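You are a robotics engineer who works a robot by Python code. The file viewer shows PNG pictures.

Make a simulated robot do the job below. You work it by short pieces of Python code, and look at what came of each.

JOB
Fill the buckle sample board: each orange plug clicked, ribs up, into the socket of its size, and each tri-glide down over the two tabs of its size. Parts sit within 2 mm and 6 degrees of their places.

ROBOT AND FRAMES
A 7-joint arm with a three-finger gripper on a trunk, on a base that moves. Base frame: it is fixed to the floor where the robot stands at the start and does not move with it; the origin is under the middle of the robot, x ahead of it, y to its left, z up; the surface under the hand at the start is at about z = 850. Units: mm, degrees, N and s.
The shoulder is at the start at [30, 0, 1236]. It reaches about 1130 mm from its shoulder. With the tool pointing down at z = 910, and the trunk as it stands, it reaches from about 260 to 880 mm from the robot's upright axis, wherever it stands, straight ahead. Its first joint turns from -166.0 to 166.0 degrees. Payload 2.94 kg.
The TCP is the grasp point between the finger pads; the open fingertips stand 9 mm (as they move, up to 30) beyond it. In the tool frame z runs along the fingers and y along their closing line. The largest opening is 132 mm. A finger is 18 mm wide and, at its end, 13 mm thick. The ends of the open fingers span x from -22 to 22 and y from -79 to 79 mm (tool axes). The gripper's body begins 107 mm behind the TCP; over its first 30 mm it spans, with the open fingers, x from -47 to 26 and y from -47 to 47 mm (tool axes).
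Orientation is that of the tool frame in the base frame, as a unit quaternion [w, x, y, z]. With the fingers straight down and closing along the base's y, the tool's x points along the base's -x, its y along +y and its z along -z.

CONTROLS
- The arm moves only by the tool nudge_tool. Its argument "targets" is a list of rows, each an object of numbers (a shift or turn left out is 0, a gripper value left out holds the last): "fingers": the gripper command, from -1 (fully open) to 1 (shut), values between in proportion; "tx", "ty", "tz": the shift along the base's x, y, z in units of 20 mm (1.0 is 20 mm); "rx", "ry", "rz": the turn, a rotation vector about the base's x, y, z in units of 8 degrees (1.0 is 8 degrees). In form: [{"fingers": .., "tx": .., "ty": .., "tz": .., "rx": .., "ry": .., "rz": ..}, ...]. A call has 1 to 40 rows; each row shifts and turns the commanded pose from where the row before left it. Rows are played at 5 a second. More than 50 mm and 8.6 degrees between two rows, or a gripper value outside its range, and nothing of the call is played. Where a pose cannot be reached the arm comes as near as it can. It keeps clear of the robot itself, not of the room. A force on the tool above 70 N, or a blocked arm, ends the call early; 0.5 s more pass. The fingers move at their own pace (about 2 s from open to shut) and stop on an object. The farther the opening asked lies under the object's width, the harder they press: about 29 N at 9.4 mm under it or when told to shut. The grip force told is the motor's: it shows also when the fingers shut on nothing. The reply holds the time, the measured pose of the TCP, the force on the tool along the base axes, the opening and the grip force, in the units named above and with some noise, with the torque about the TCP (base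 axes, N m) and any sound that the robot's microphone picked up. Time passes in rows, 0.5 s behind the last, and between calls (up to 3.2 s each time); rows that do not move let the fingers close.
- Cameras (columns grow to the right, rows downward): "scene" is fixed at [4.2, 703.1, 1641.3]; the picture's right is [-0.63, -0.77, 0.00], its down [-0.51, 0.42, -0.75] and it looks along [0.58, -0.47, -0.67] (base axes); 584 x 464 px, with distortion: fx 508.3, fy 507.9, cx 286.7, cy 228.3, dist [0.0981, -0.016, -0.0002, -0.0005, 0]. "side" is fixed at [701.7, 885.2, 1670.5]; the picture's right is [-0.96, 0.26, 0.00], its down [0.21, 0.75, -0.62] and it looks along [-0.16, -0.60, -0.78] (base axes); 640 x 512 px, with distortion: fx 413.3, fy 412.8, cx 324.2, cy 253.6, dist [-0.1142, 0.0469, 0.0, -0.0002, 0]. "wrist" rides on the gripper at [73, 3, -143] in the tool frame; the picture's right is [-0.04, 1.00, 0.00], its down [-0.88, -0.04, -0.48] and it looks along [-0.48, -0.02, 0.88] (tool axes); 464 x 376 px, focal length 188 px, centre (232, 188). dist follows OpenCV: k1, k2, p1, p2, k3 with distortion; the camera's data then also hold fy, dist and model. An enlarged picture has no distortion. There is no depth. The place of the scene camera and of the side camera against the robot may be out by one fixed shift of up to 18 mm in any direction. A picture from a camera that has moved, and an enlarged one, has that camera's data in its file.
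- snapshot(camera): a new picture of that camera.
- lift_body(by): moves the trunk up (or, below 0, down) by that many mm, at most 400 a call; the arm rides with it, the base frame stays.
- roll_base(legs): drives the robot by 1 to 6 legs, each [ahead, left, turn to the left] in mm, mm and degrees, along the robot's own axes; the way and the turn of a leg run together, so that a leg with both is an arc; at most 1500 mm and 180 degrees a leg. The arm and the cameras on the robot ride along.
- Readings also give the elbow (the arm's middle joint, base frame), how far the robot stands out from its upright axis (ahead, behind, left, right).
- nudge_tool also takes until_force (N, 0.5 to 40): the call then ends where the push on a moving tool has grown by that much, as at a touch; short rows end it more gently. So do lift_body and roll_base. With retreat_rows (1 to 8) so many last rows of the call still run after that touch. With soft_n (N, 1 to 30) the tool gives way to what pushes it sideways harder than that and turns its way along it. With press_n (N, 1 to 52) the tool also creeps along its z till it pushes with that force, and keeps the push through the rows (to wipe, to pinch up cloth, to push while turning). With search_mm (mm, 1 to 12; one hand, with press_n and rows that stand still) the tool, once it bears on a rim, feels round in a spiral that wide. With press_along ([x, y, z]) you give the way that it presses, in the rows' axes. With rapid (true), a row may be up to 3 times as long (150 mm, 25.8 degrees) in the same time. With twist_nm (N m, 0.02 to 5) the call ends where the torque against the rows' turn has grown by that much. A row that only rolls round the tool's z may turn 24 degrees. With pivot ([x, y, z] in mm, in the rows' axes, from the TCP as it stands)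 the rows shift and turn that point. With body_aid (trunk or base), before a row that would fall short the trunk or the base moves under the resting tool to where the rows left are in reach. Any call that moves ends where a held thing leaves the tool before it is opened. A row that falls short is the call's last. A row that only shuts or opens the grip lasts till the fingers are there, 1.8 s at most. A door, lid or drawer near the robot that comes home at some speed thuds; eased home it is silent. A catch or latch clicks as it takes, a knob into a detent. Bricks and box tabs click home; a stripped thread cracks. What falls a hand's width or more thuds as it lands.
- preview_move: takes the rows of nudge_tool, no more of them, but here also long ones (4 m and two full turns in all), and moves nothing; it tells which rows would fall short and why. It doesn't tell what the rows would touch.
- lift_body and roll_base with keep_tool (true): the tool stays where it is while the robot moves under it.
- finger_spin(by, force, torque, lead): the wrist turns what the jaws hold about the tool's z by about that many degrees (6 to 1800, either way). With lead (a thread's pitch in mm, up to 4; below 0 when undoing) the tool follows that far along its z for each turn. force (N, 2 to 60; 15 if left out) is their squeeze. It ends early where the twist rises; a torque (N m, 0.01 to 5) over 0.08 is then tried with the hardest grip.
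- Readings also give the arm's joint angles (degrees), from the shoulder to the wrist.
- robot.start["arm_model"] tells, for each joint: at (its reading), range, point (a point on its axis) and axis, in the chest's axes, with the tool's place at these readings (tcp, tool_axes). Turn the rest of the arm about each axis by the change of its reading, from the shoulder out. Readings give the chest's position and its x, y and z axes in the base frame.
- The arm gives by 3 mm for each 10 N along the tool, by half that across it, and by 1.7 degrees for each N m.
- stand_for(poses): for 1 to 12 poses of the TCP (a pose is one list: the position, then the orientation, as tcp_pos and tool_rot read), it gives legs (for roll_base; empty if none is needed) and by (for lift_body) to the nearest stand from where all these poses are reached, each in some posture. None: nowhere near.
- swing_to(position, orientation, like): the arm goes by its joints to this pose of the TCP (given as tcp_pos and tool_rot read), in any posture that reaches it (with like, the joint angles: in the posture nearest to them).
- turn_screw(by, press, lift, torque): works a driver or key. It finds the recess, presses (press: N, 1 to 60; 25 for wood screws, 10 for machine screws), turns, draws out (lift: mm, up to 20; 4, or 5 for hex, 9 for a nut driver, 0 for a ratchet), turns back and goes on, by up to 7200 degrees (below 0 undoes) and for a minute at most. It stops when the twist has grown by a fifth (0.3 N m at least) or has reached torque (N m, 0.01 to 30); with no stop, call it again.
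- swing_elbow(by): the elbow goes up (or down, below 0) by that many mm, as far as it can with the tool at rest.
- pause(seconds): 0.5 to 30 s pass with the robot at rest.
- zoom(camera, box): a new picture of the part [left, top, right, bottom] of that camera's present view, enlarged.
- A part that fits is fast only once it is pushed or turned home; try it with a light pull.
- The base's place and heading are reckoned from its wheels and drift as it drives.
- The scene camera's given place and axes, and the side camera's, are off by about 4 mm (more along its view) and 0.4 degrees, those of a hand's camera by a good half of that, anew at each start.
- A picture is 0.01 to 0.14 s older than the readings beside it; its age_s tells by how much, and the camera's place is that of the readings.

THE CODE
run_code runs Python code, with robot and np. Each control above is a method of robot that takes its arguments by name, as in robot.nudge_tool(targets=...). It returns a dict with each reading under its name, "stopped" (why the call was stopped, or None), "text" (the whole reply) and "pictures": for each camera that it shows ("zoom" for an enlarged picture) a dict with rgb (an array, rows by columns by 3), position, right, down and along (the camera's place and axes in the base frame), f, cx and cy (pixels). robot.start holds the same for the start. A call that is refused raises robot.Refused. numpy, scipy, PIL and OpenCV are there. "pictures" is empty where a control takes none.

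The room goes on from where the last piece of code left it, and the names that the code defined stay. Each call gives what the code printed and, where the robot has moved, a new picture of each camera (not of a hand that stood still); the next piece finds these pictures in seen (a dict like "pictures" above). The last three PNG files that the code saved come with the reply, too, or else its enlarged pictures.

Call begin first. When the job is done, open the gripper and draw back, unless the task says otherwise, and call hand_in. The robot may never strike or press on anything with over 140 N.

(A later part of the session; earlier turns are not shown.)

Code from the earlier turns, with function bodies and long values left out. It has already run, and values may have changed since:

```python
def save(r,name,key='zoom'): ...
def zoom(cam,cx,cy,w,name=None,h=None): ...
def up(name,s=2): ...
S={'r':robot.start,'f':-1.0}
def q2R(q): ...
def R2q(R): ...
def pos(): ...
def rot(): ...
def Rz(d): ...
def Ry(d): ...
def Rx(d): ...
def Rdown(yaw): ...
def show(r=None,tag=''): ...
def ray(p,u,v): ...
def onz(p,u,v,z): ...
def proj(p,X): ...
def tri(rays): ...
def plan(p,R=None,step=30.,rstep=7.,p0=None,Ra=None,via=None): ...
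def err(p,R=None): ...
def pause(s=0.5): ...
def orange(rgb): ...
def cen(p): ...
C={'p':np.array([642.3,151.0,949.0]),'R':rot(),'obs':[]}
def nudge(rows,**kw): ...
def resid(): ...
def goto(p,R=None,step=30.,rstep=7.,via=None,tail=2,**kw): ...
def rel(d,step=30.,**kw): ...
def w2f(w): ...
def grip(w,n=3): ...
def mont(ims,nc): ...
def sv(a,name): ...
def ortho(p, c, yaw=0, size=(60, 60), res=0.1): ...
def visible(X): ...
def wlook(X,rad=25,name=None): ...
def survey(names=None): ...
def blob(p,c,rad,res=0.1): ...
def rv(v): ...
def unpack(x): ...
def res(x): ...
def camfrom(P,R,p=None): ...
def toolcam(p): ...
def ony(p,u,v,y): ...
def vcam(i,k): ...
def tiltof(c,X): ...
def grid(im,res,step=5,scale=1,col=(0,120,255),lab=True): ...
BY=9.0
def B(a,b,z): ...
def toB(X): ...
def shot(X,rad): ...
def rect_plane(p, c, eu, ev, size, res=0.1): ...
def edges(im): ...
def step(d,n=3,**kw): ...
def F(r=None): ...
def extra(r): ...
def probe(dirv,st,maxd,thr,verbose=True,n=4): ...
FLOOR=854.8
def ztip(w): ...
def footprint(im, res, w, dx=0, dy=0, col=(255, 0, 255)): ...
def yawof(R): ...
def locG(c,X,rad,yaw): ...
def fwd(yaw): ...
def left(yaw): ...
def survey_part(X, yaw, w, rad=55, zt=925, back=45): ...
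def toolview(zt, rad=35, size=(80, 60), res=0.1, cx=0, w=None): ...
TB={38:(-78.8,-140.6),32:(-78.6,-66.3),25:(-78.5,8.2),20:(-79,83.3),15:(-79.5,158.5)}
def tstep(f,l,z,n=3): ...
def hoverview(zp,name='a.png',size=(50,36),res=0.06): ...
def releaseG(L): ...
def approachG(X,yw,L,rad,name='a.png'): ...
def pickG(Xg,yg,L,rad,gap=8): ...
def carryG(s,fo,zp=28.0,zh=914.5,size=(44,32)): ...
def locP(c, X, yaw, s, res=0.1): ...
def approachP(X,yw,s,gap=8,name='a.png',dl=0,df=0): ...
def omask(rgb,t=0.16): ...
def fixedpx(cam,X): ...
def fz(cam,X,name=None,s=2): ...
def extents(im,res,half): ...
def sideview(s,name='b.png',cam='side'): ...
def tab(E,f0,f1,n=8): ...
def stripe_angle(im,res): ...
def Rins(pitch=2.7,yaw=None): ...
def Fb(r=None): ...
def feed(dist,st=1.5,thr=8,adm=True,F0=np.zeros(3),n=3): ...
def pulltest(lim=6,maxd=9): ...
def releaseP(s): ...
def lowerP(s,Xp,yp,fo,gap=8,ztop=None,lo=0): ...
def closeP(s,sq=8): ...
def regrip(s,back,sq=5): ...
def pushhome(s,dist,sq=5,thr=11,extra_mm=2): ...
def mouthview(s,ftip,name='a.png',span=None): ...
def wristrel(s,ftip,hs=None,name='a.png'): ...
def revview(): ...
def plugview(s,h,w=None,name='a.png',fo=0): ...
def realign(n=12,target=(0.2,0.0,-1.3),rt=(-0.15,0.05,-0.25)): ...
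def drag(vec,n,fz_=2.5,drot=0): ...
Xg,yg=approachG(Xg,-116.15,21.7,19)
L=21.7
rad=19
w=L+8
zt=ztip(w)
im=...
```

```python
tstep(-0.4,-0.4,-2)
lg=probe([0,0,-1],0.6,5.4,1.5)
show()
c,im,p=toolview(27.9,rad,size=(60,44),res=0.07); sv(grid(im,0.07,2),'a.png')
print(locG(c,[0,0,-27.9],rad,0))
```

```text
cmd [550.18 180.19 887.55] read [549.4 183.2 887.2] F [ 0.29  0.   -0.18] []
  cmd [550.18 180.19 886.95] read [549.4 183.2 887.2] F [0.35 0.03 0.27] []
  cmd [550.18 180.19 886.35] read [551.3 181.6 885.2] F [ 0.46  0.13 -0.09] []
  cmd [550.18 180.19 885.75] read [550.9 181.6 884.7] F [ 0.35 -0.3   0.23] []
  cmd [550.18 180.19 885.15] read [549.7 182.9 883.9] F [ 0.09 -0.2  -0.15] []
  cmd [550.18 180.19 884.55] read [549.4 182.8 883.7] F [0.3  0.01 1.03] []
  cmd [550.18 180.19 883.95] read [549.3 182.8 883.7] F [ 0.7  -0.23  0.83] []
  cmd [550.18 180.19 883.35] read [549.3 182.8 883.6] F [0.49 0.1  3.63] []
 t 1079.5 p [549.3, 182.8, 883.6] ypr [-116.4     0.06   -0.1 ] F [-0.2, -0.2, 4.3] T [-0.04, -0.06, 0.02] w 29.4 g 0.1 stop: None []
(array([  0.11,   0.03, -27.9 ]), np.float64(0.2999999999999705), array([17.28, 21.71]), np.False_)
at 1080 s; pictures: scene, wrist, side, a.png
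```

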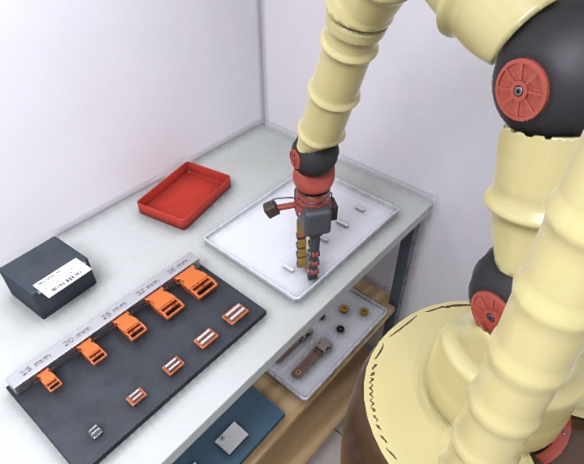

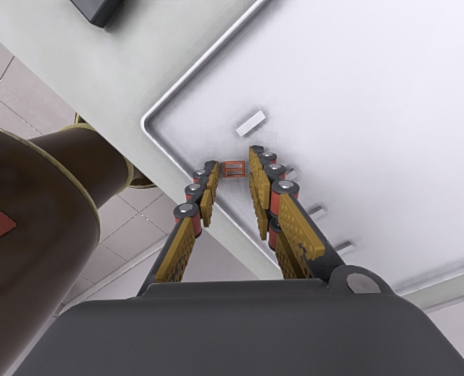

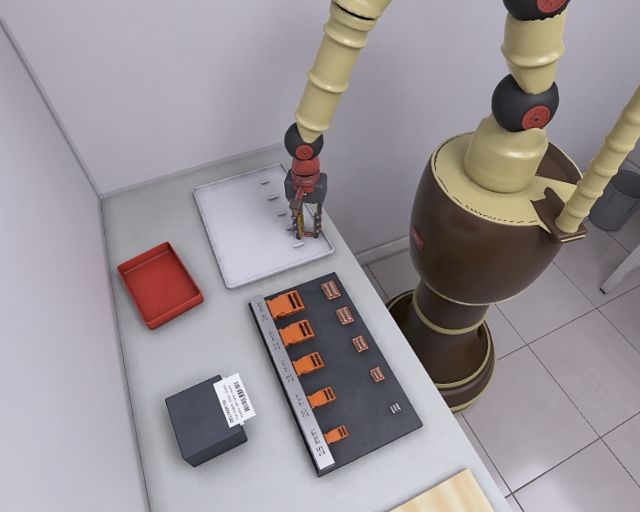

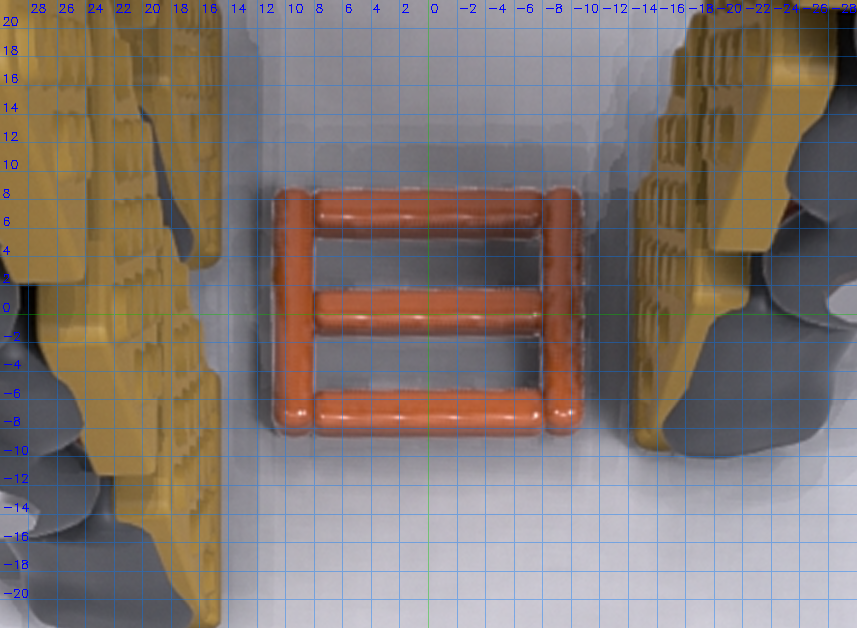

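```python
grip(L+1.2,3); show()
grip(L-4.5,5); show()
rel([0,0,12],step=3); show()
c,im,p=toolview(27.0,rad,size=(60,44),res=0.06); sv(grid(im,0.06,2),'a.png')
print(locG(c,[0,0,-27.0],rad,0))
fz('side',C['p']-[0,0,27],'b.png')
```

```text
t 1081.3 p [550.6, 182.5, 884.5] ypr [-116.4    0.     0. ] F [-0.3, 0.0, 4.0] T [-0.07, -0.08, -0.02] w 23.4 g 0.0 stop: None []
 t 1083.1 p [550.2, 182.6, 884.5] ypr [-116.4    0.     0. ] F [1.4, -1.0, 1.5] T [0.0, -0.07, 0.02] w 22.0 g 13.0 stop: None []
 t 1084.6 p [550.2, 182.9, 893.6] ypr [-116.4     0.06   -0.1 ] F [0.3, 0.8, 0.6] T [0.03, 0.0, 0.01] w 22.0 g 12.4 stop: None []
(array([  4.34,  -1.55, -27.  ]), np.float64(6.349999999999948), array([28.37, 28.22]), np.False_)
at 1085 s; pictures: scene, wrist, side, a.png, b.png
```

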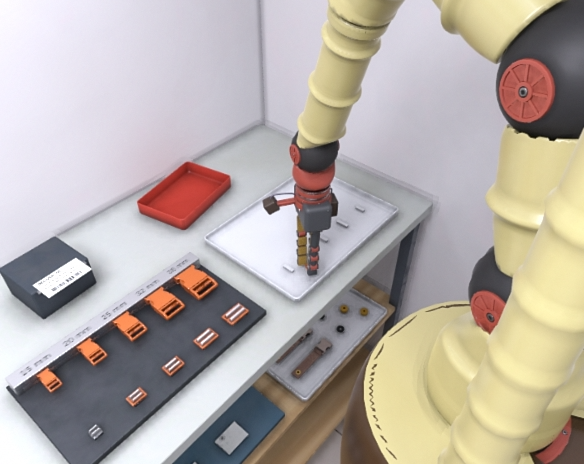

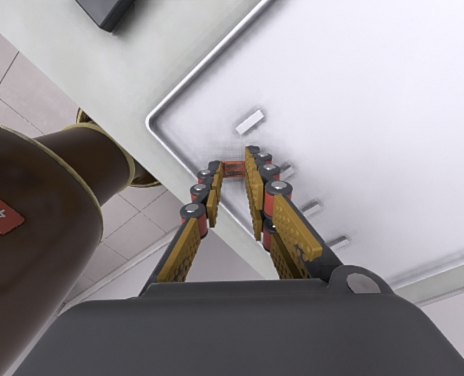

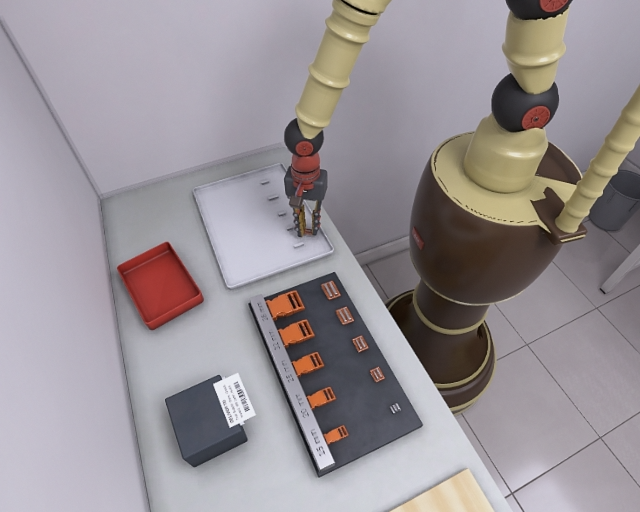

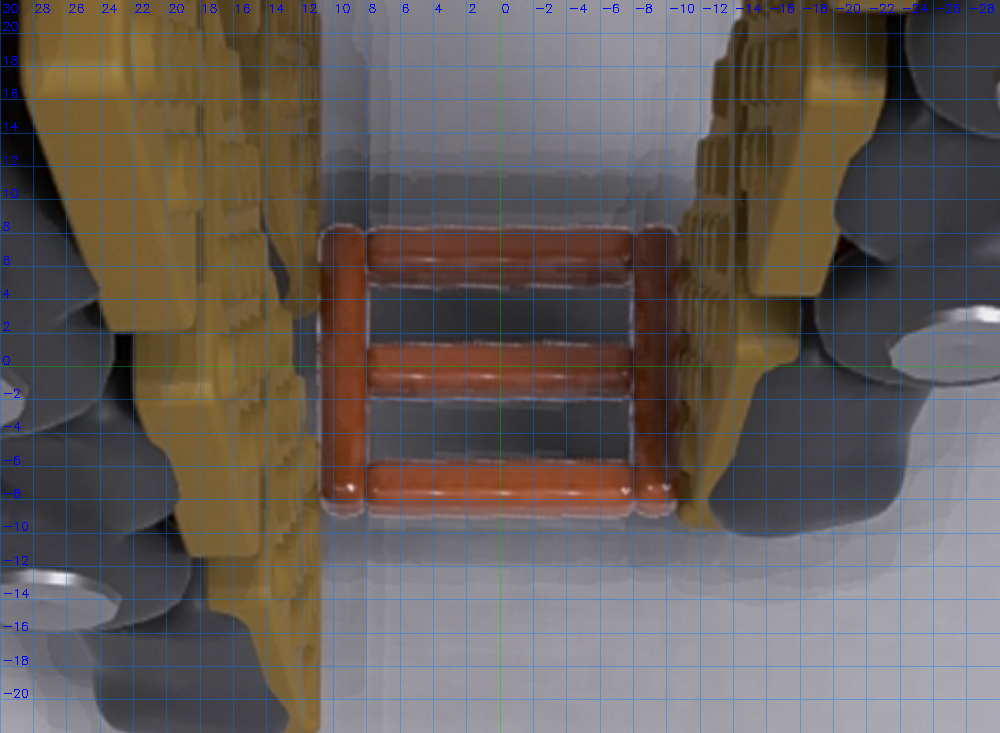

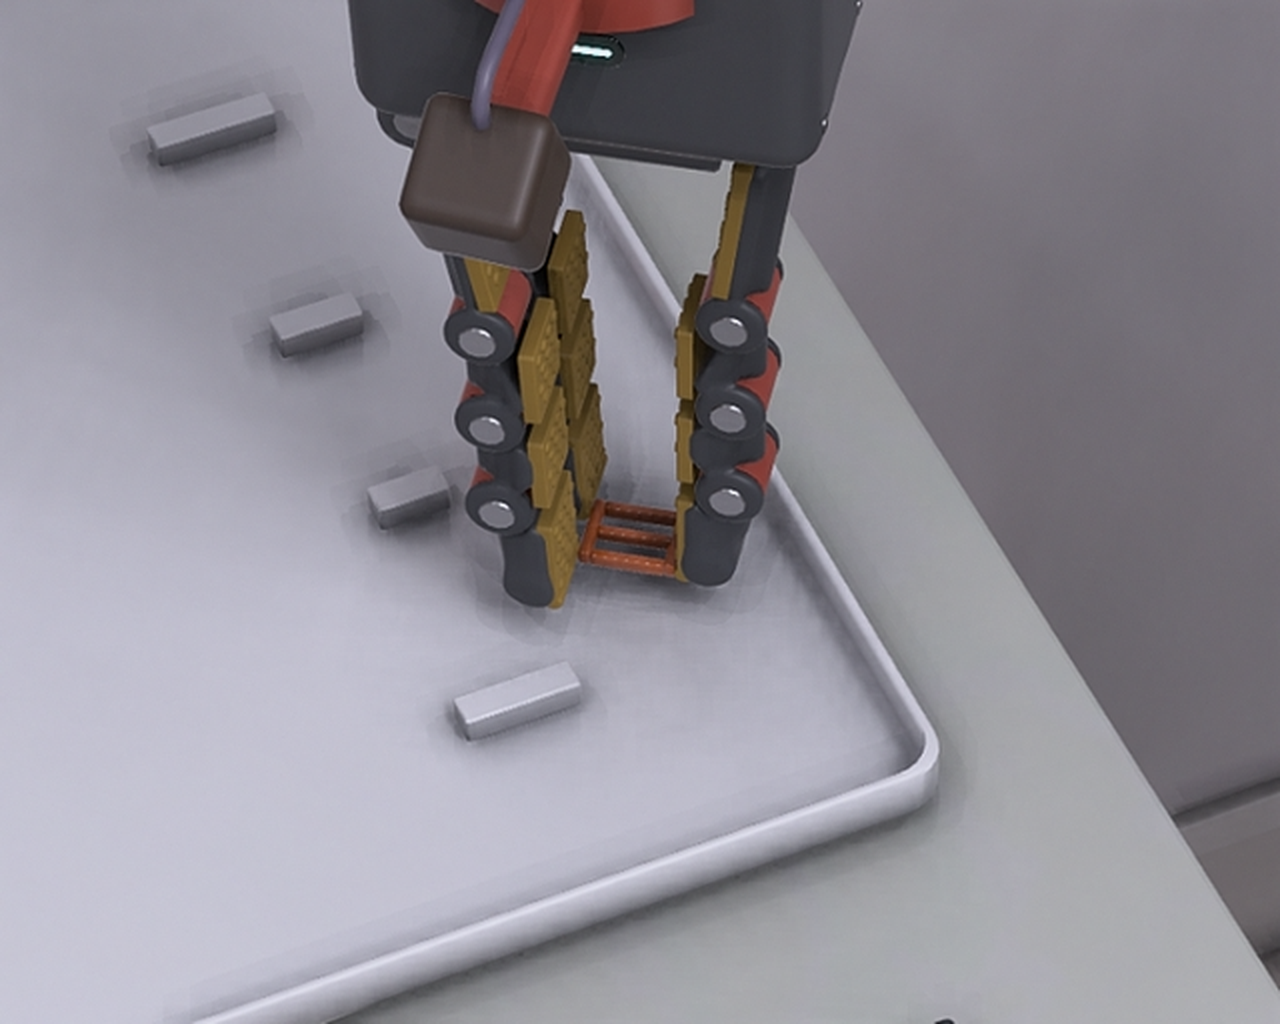

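```python
rel([0,0,10])
c=carryG(15,-0.3-0.3,zp=27.0,zh=914,size=(36,28))
print(toB(C['p']),toB(pos()))
```

```text
t 1092.9 p [496.1, 676.2, 912.0] ypr [ 8.95  0.02 -0.23] F [0.2, 0.7, 0.4] T [-0.01, 0.01, -0.03] w 22.0 g 13.3 stop: None []
(array([-0.98,  2.03, -2.  ]), array([-0.23, -0.02, -0.05]))
[-79.1 158.5 914. ] [-79.75 160.65 912.  ]
at 1093 s; pictures: scene, wrist, side, a.png
```

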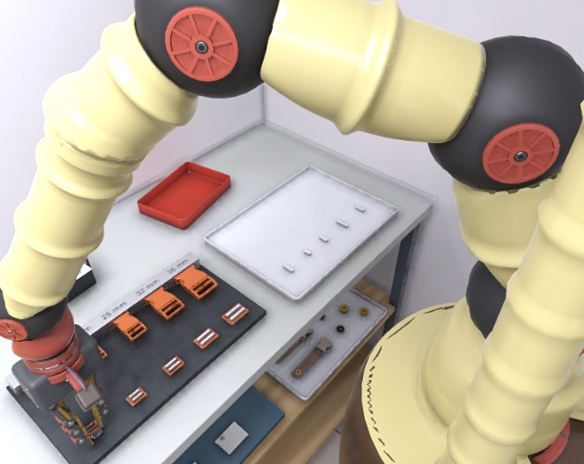

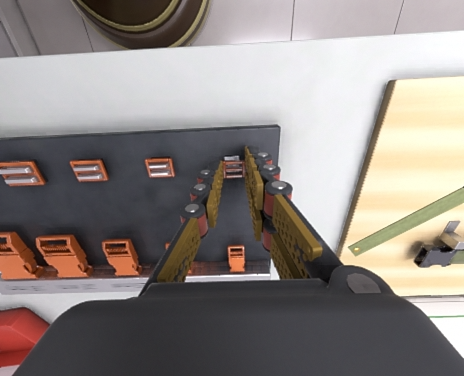

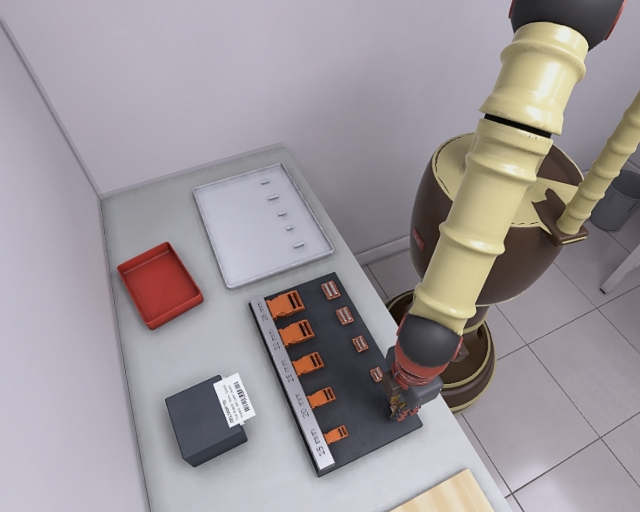

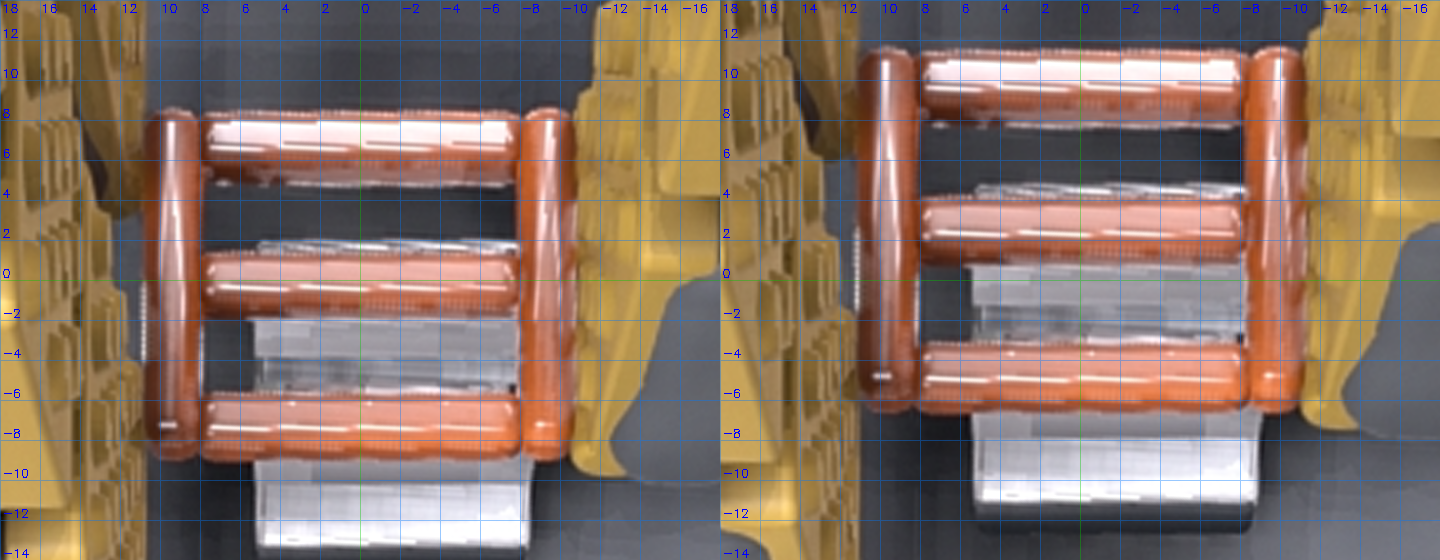

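```python
tstep(0,-1.8,0); tstep(0,0,-2.5); pause(0.6); show(); print(resid())
c=hoverview(27.0,size=(36,28),res=0.05)
fz('side',C['p']-[0,0,29],'b.png'); fz('scene',C['p']-[0,0,29],'c.png')
```

```text
t 1095.9 p [497.5, 674.0, 911.9] ypr [ 8.95  0.02 -0.23] F [0.0, 0.4, 1.2] T [-0.02, -0.01, -0.03] w 22.0 g 13.3 stop: None []
(array([0.14, 1.6 , 0.4 ]), array([-0.23, -0.02, -0.05]))
at 1096 s; pictures: scene, wrist, side, a.png, b.png, c.png
```

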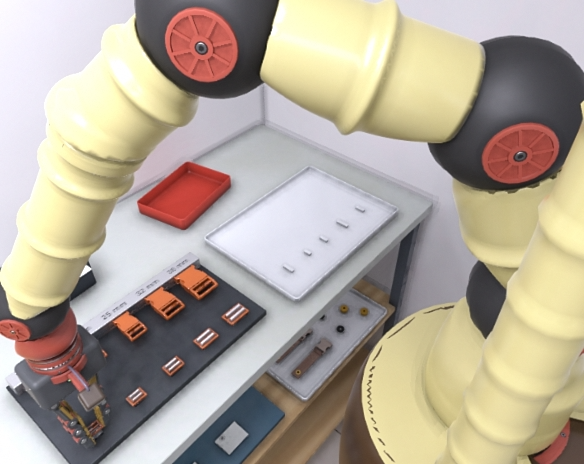

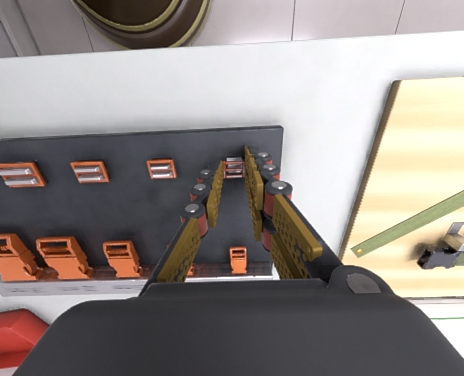

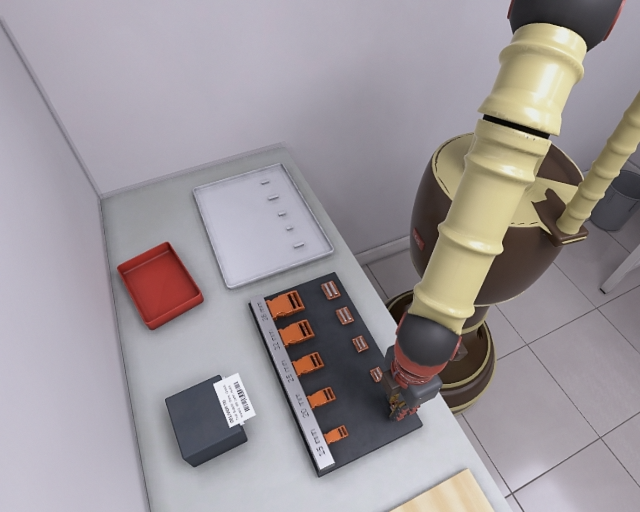

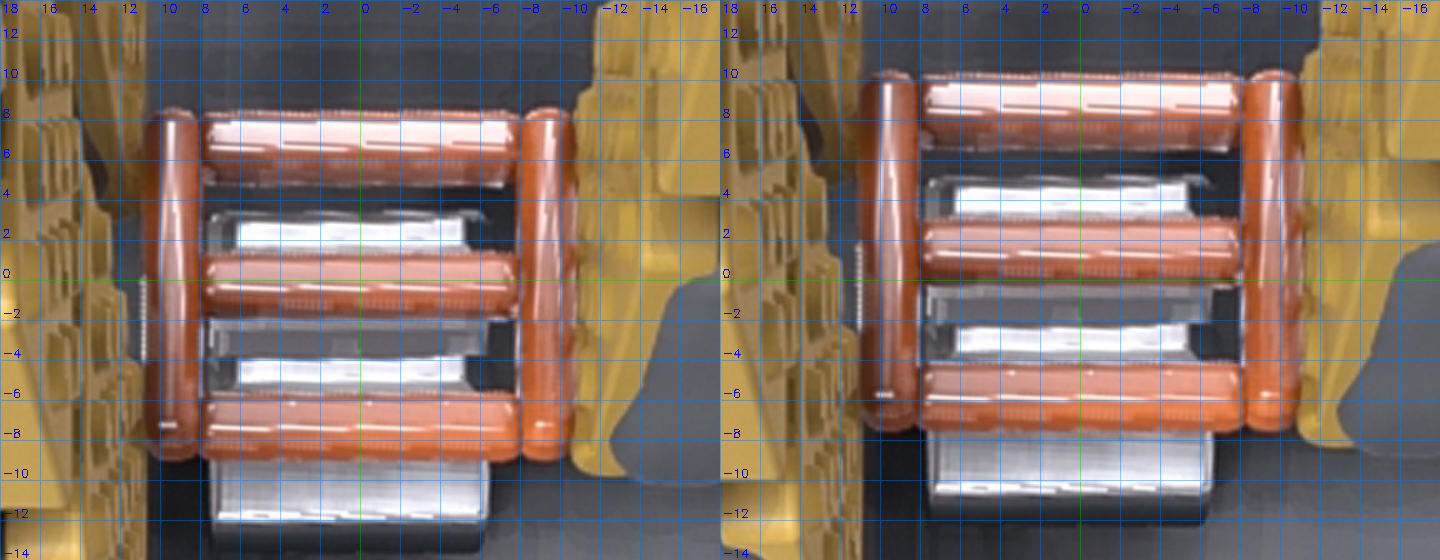

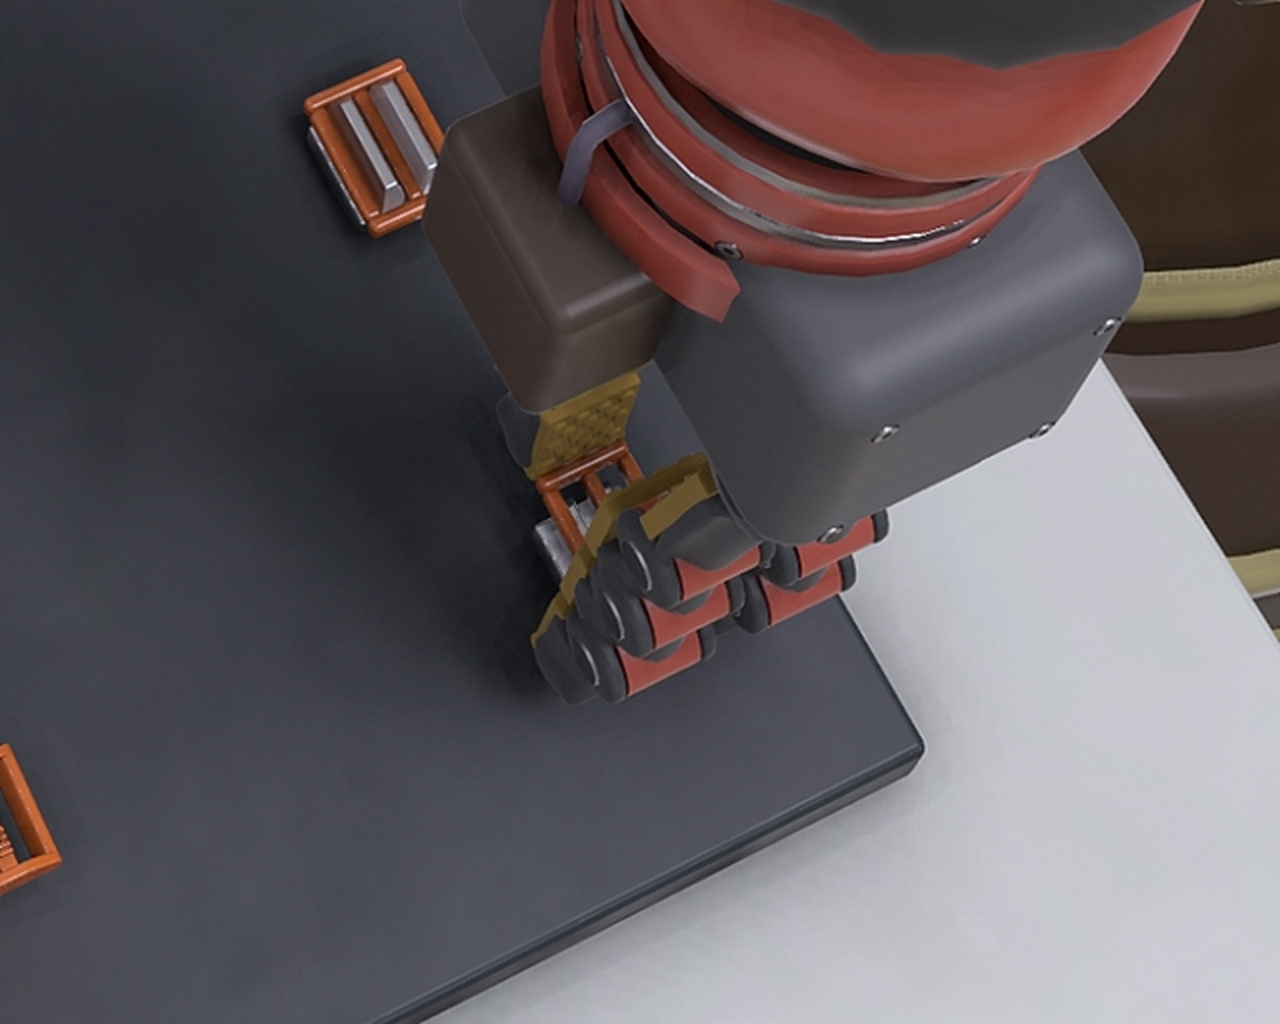

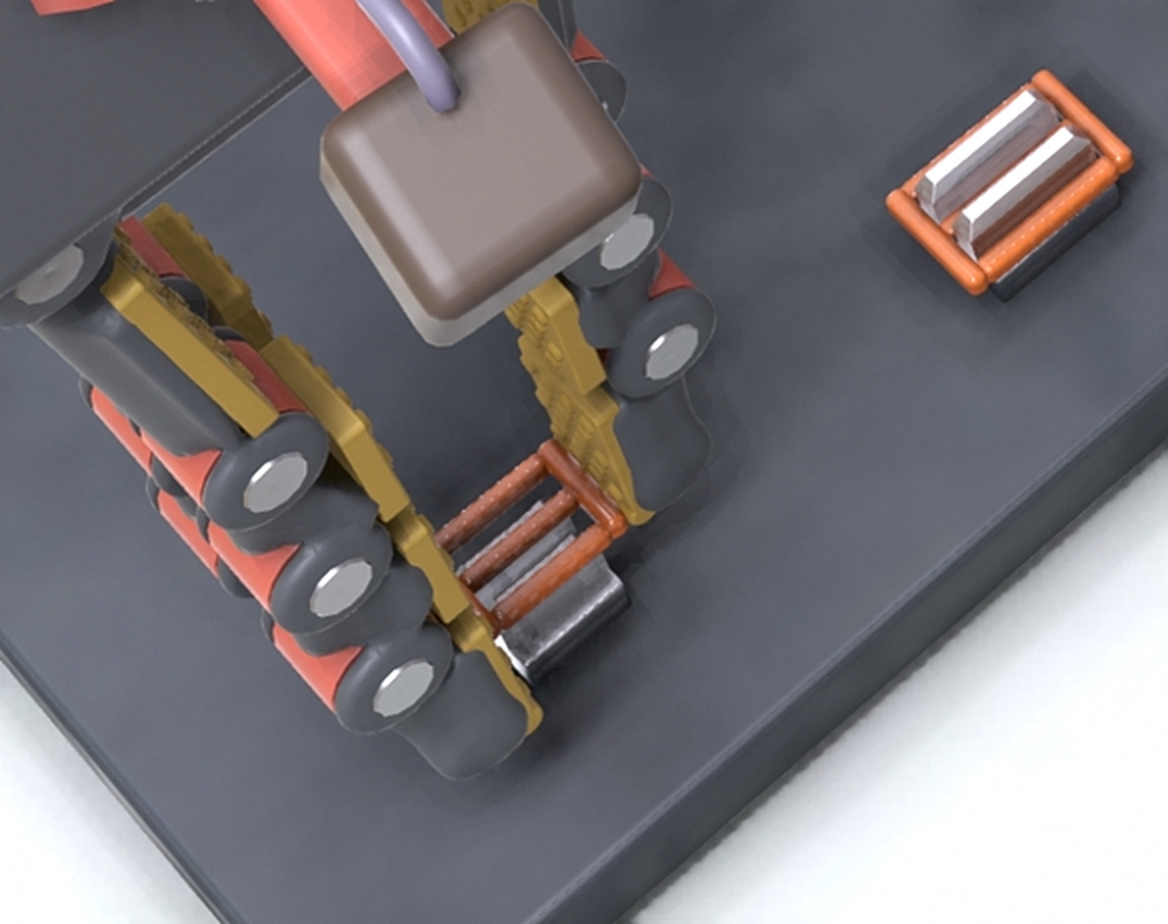

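```python
tstep(0.6,0.35,0)
lg=probe([0,0,-1],1.0,13,2.2,n=3); show()
c=hoverview(27.0,size=(36,28),res=0.05)
fz('scene',C['p']-[0,0,29],'c.png')
```

```text
cmd [497.9  672.84 910.5 ] read [496.4 675.1 908.9] F [ 0.61  0.13 -0.04] []
  cmd [497.9  672.84 909.5 ] read [495.9 674.7 909. ] F [ 0.33  0.25 -0.06] []
  cmd [497.9  672.84 908.5 ] read [497.7 675.9 905.4] F [0.64 0.01 0.43] []
  cmd [497.9  672.84 907.5 ] read [497.6 675.8 905.5] F [ 0.66 -0.27  0.27] []
  cmd [497.9  672.84 906.5 ] read [497.6 675.1 905.3] F [-0.27  0.15  0.36] []
  cmd [497.9  672.84 905.5 ] read [497.4 674.3 905.3] F [ 0.1   0.44 -0.14] []
  cmd [497.9  672.84 904.5 ] read [496.7 674.7 901.4] F [ 0.42 -0.14 -0.02] []
  cmd [497.9  672.84 903.5 ] read [497.5 674.5 901.3] F [0.74 0.14 0.15] []
  cmd [497.9  672.84 902.5 ] read [497.6 674.5 901.3] F [ 0.28 -0.11  0.25] []
  cmd [497.9  672.84 901.5 ] read [497.5 674.3 901.3] F [-0.14  0.53  2.58] []
 t 1106.7 p [497.5, 674.3, 901.3] ypr [ 8.95  0.02 -0.23] F [-1.3, -0.7, 2.7] T [0.02, 0.03, 0.0] w 22.0 g 12.6 stop: None []
at 1107 s; pictures: scene, wrist, side, a.png, c.png
```

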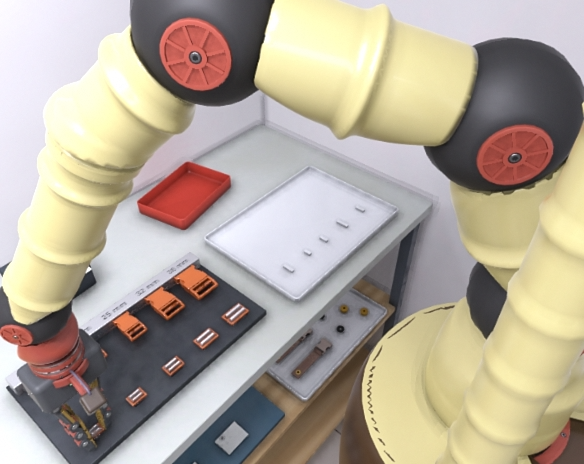

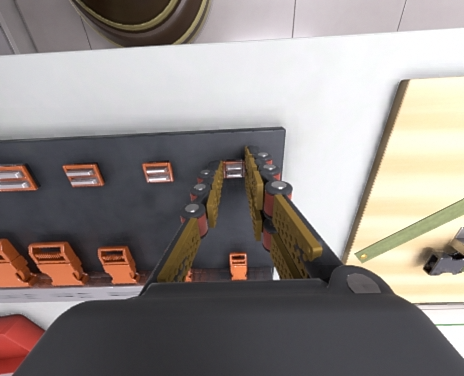

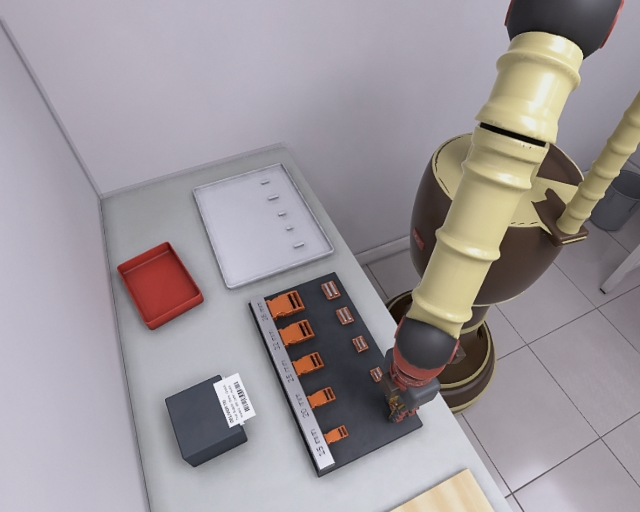

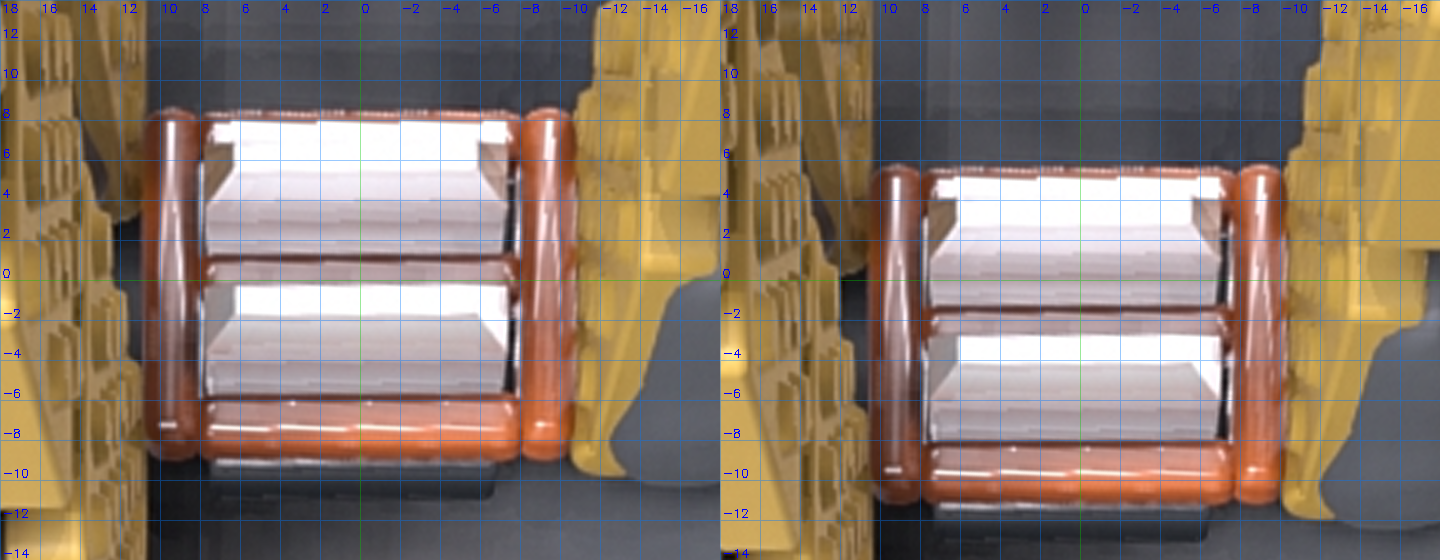

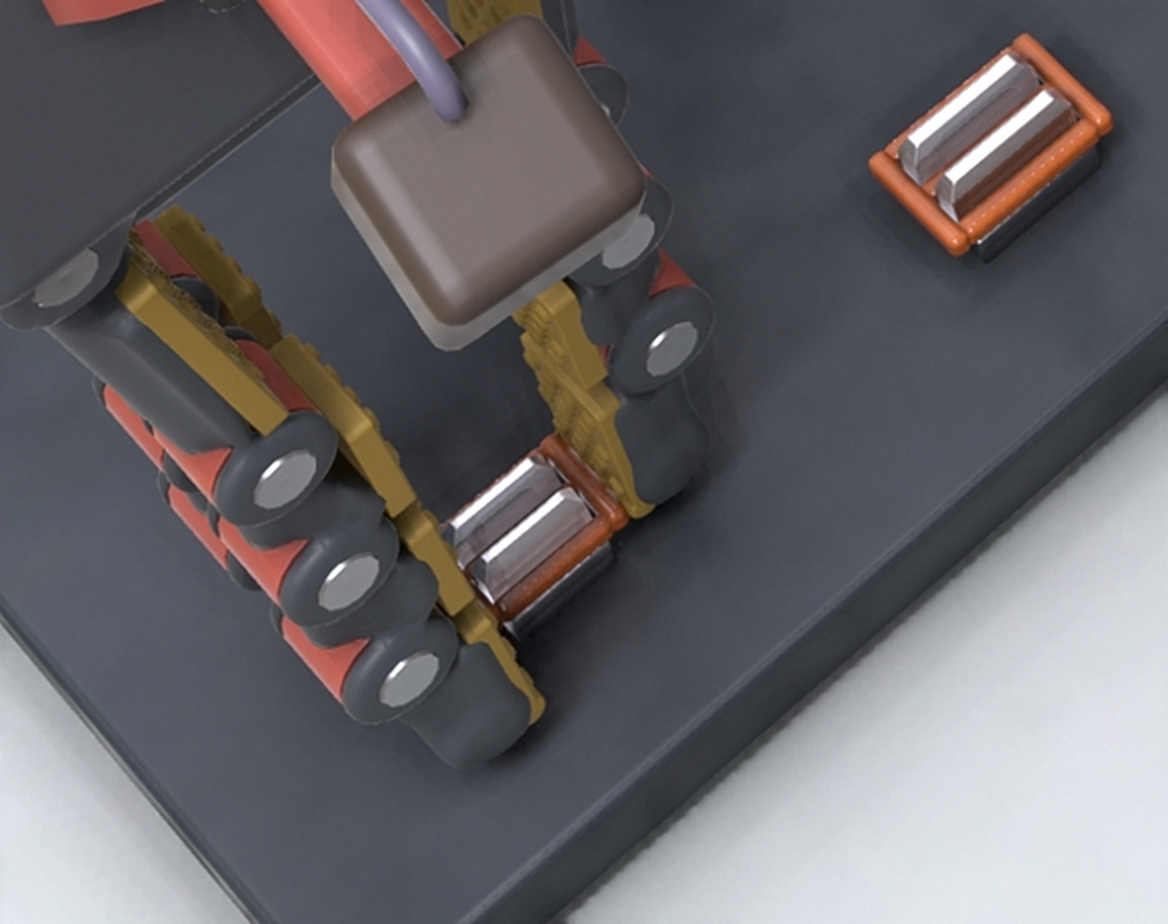

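```python
releaseG(21.7); grip(132,6); show()
ims=[]
for s_ in [15,20,25,32,38]:
    a,b=TB[s_]; X=B(a,b,874)
    goto(B(a+40,b,965),Rdown(BY)); pause(0.5)
    c=shot(X,34)
    ims.append(grid(ortho(c,X,BY,(64,48),0.1)[0],0.1,10,lab=False))
ims.append(np.zeros_like(ims[0]))
sv(mont(ims,3),'a.png'); show()
```

```text
t 1109.4 p [496.5, 673.7, 900.2] ypr [ 8.95  0.13 -0.22] F [0.6, -0.2, 0.4] T [0.01, -0.01, 0.01] w 29.6 g 0.0 stop: None []
 t 1114.9 p [497.5, 674.6, 966.2] ypr [ 8.95  0.25 -0.21] F [1.2, 0.8, 1.4] T [0.01, -0.03, -0.01] w 132.0 g 0.1 stop: None []
 t 1123.4 p [584.6, 386.6, 963.9] ypr [ 8.95  0.24 -0.1 ] F [-0.5, 0.2, -0.9] T [-0.02, 0.0, -0.02] w 132.0 g 0.1 stop: None []
at 1123 s; pictures: scene, wrist, side, a.png
```

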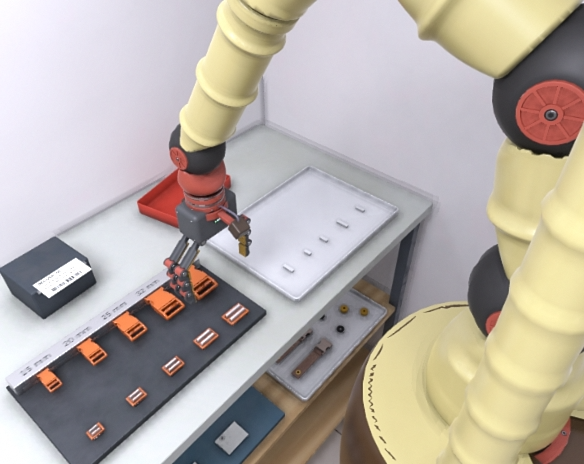

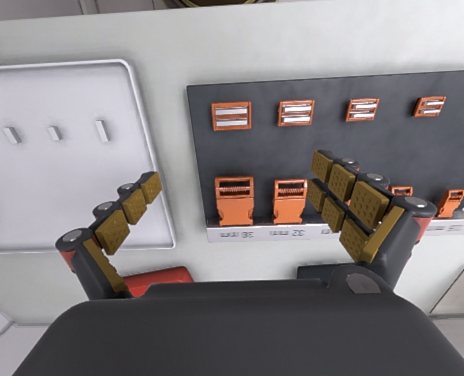

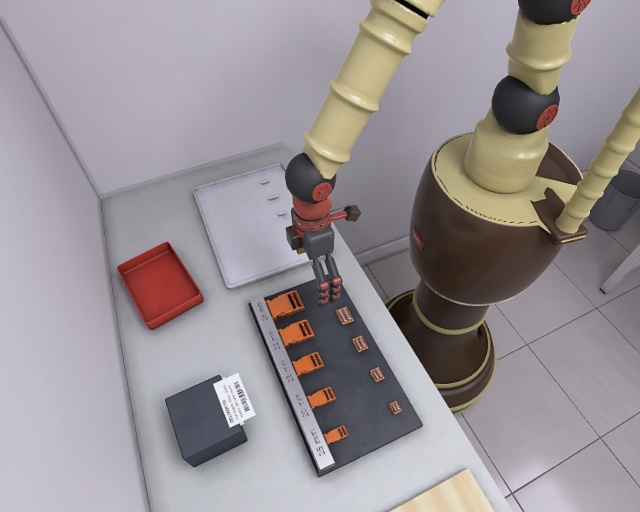

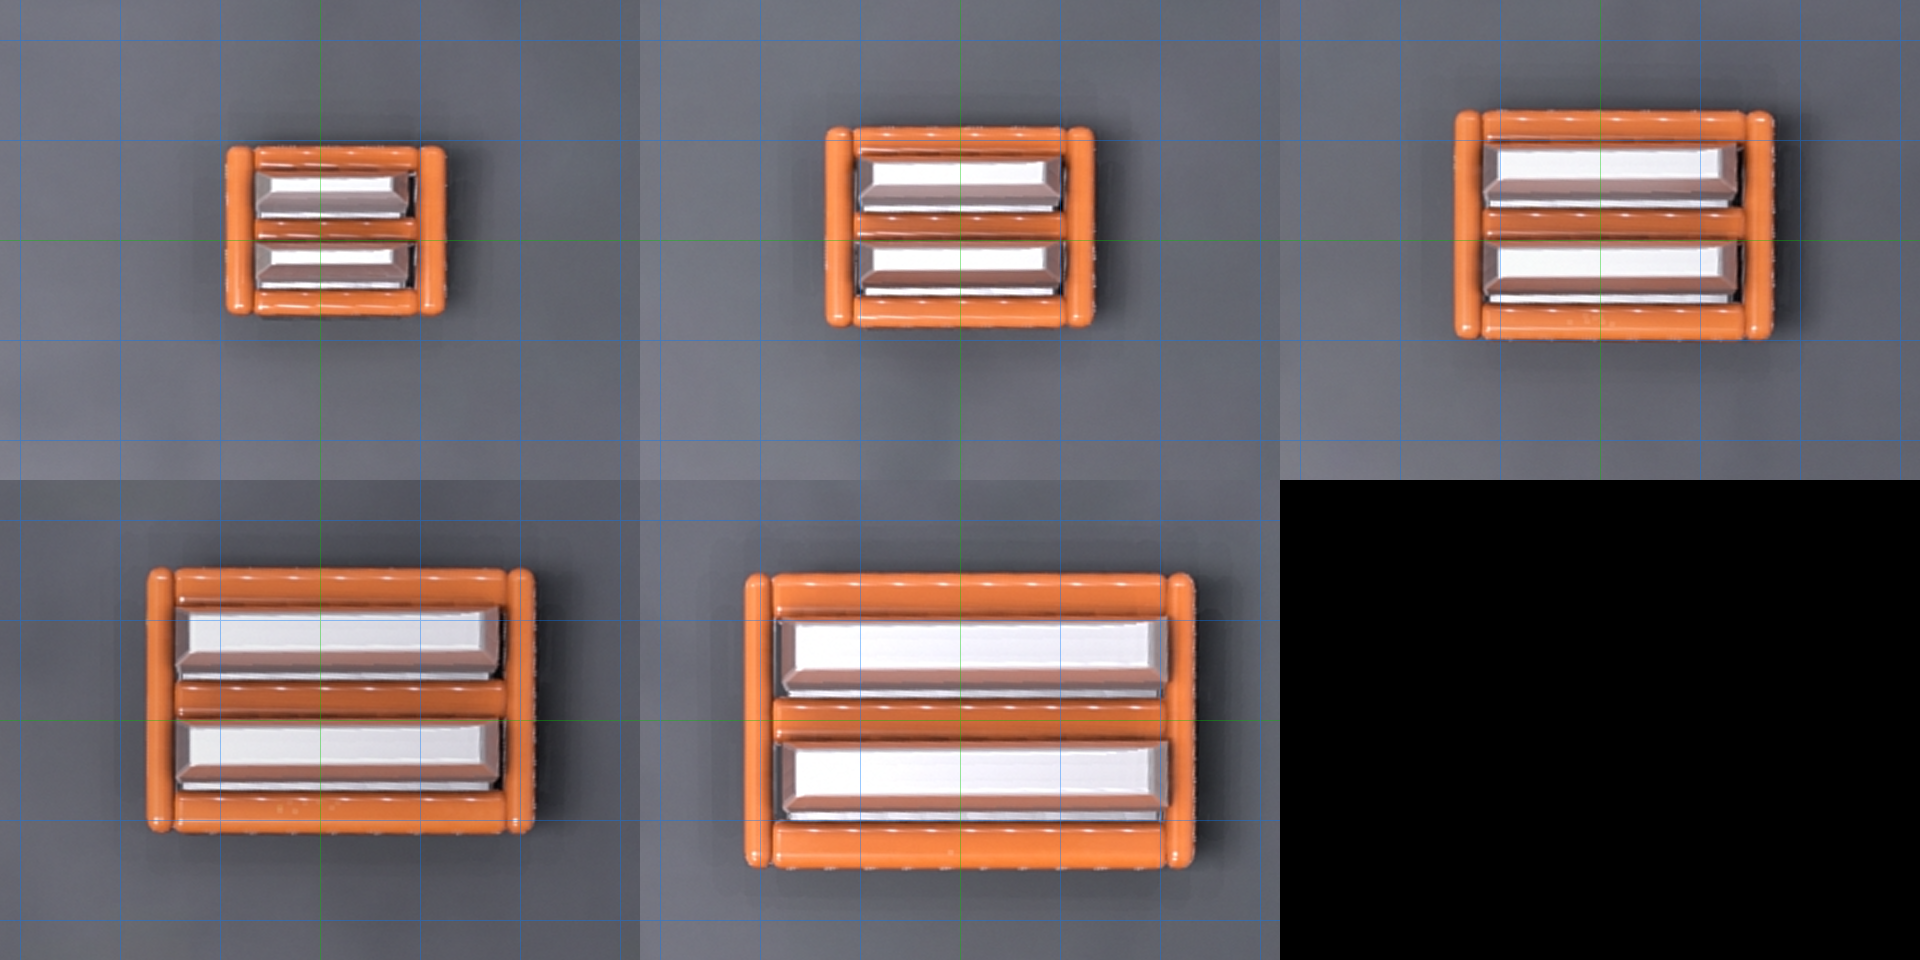

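```python
ims=[]
for s_ in [38,32,25,20,15]:
    a,b=TB[s_]; X=B(38,b,880)
    goto(B(60,b,975),Rdown(BY)); pause(0.5)
    c=shot(X,50)
    ims.append(grid(ortho(c,X,BY,(66,96),0.11)[0],0.11,10,lab=False))
ims.append(np.zeros_like(ims[0]))
sv(mont(ims,3),'a.png'); show()
```

```text
t 1132.3 p [636.7, 698.9, 972.7] ypr [ 8.95  0.25 -0.21] F [0.4, 0.4, 0.0] T [-0.02, 0.0, 0.01] w 132.0 g 0.0 stop: None []
at 1132 s; pictures: scene, wrist, side, a.png
```

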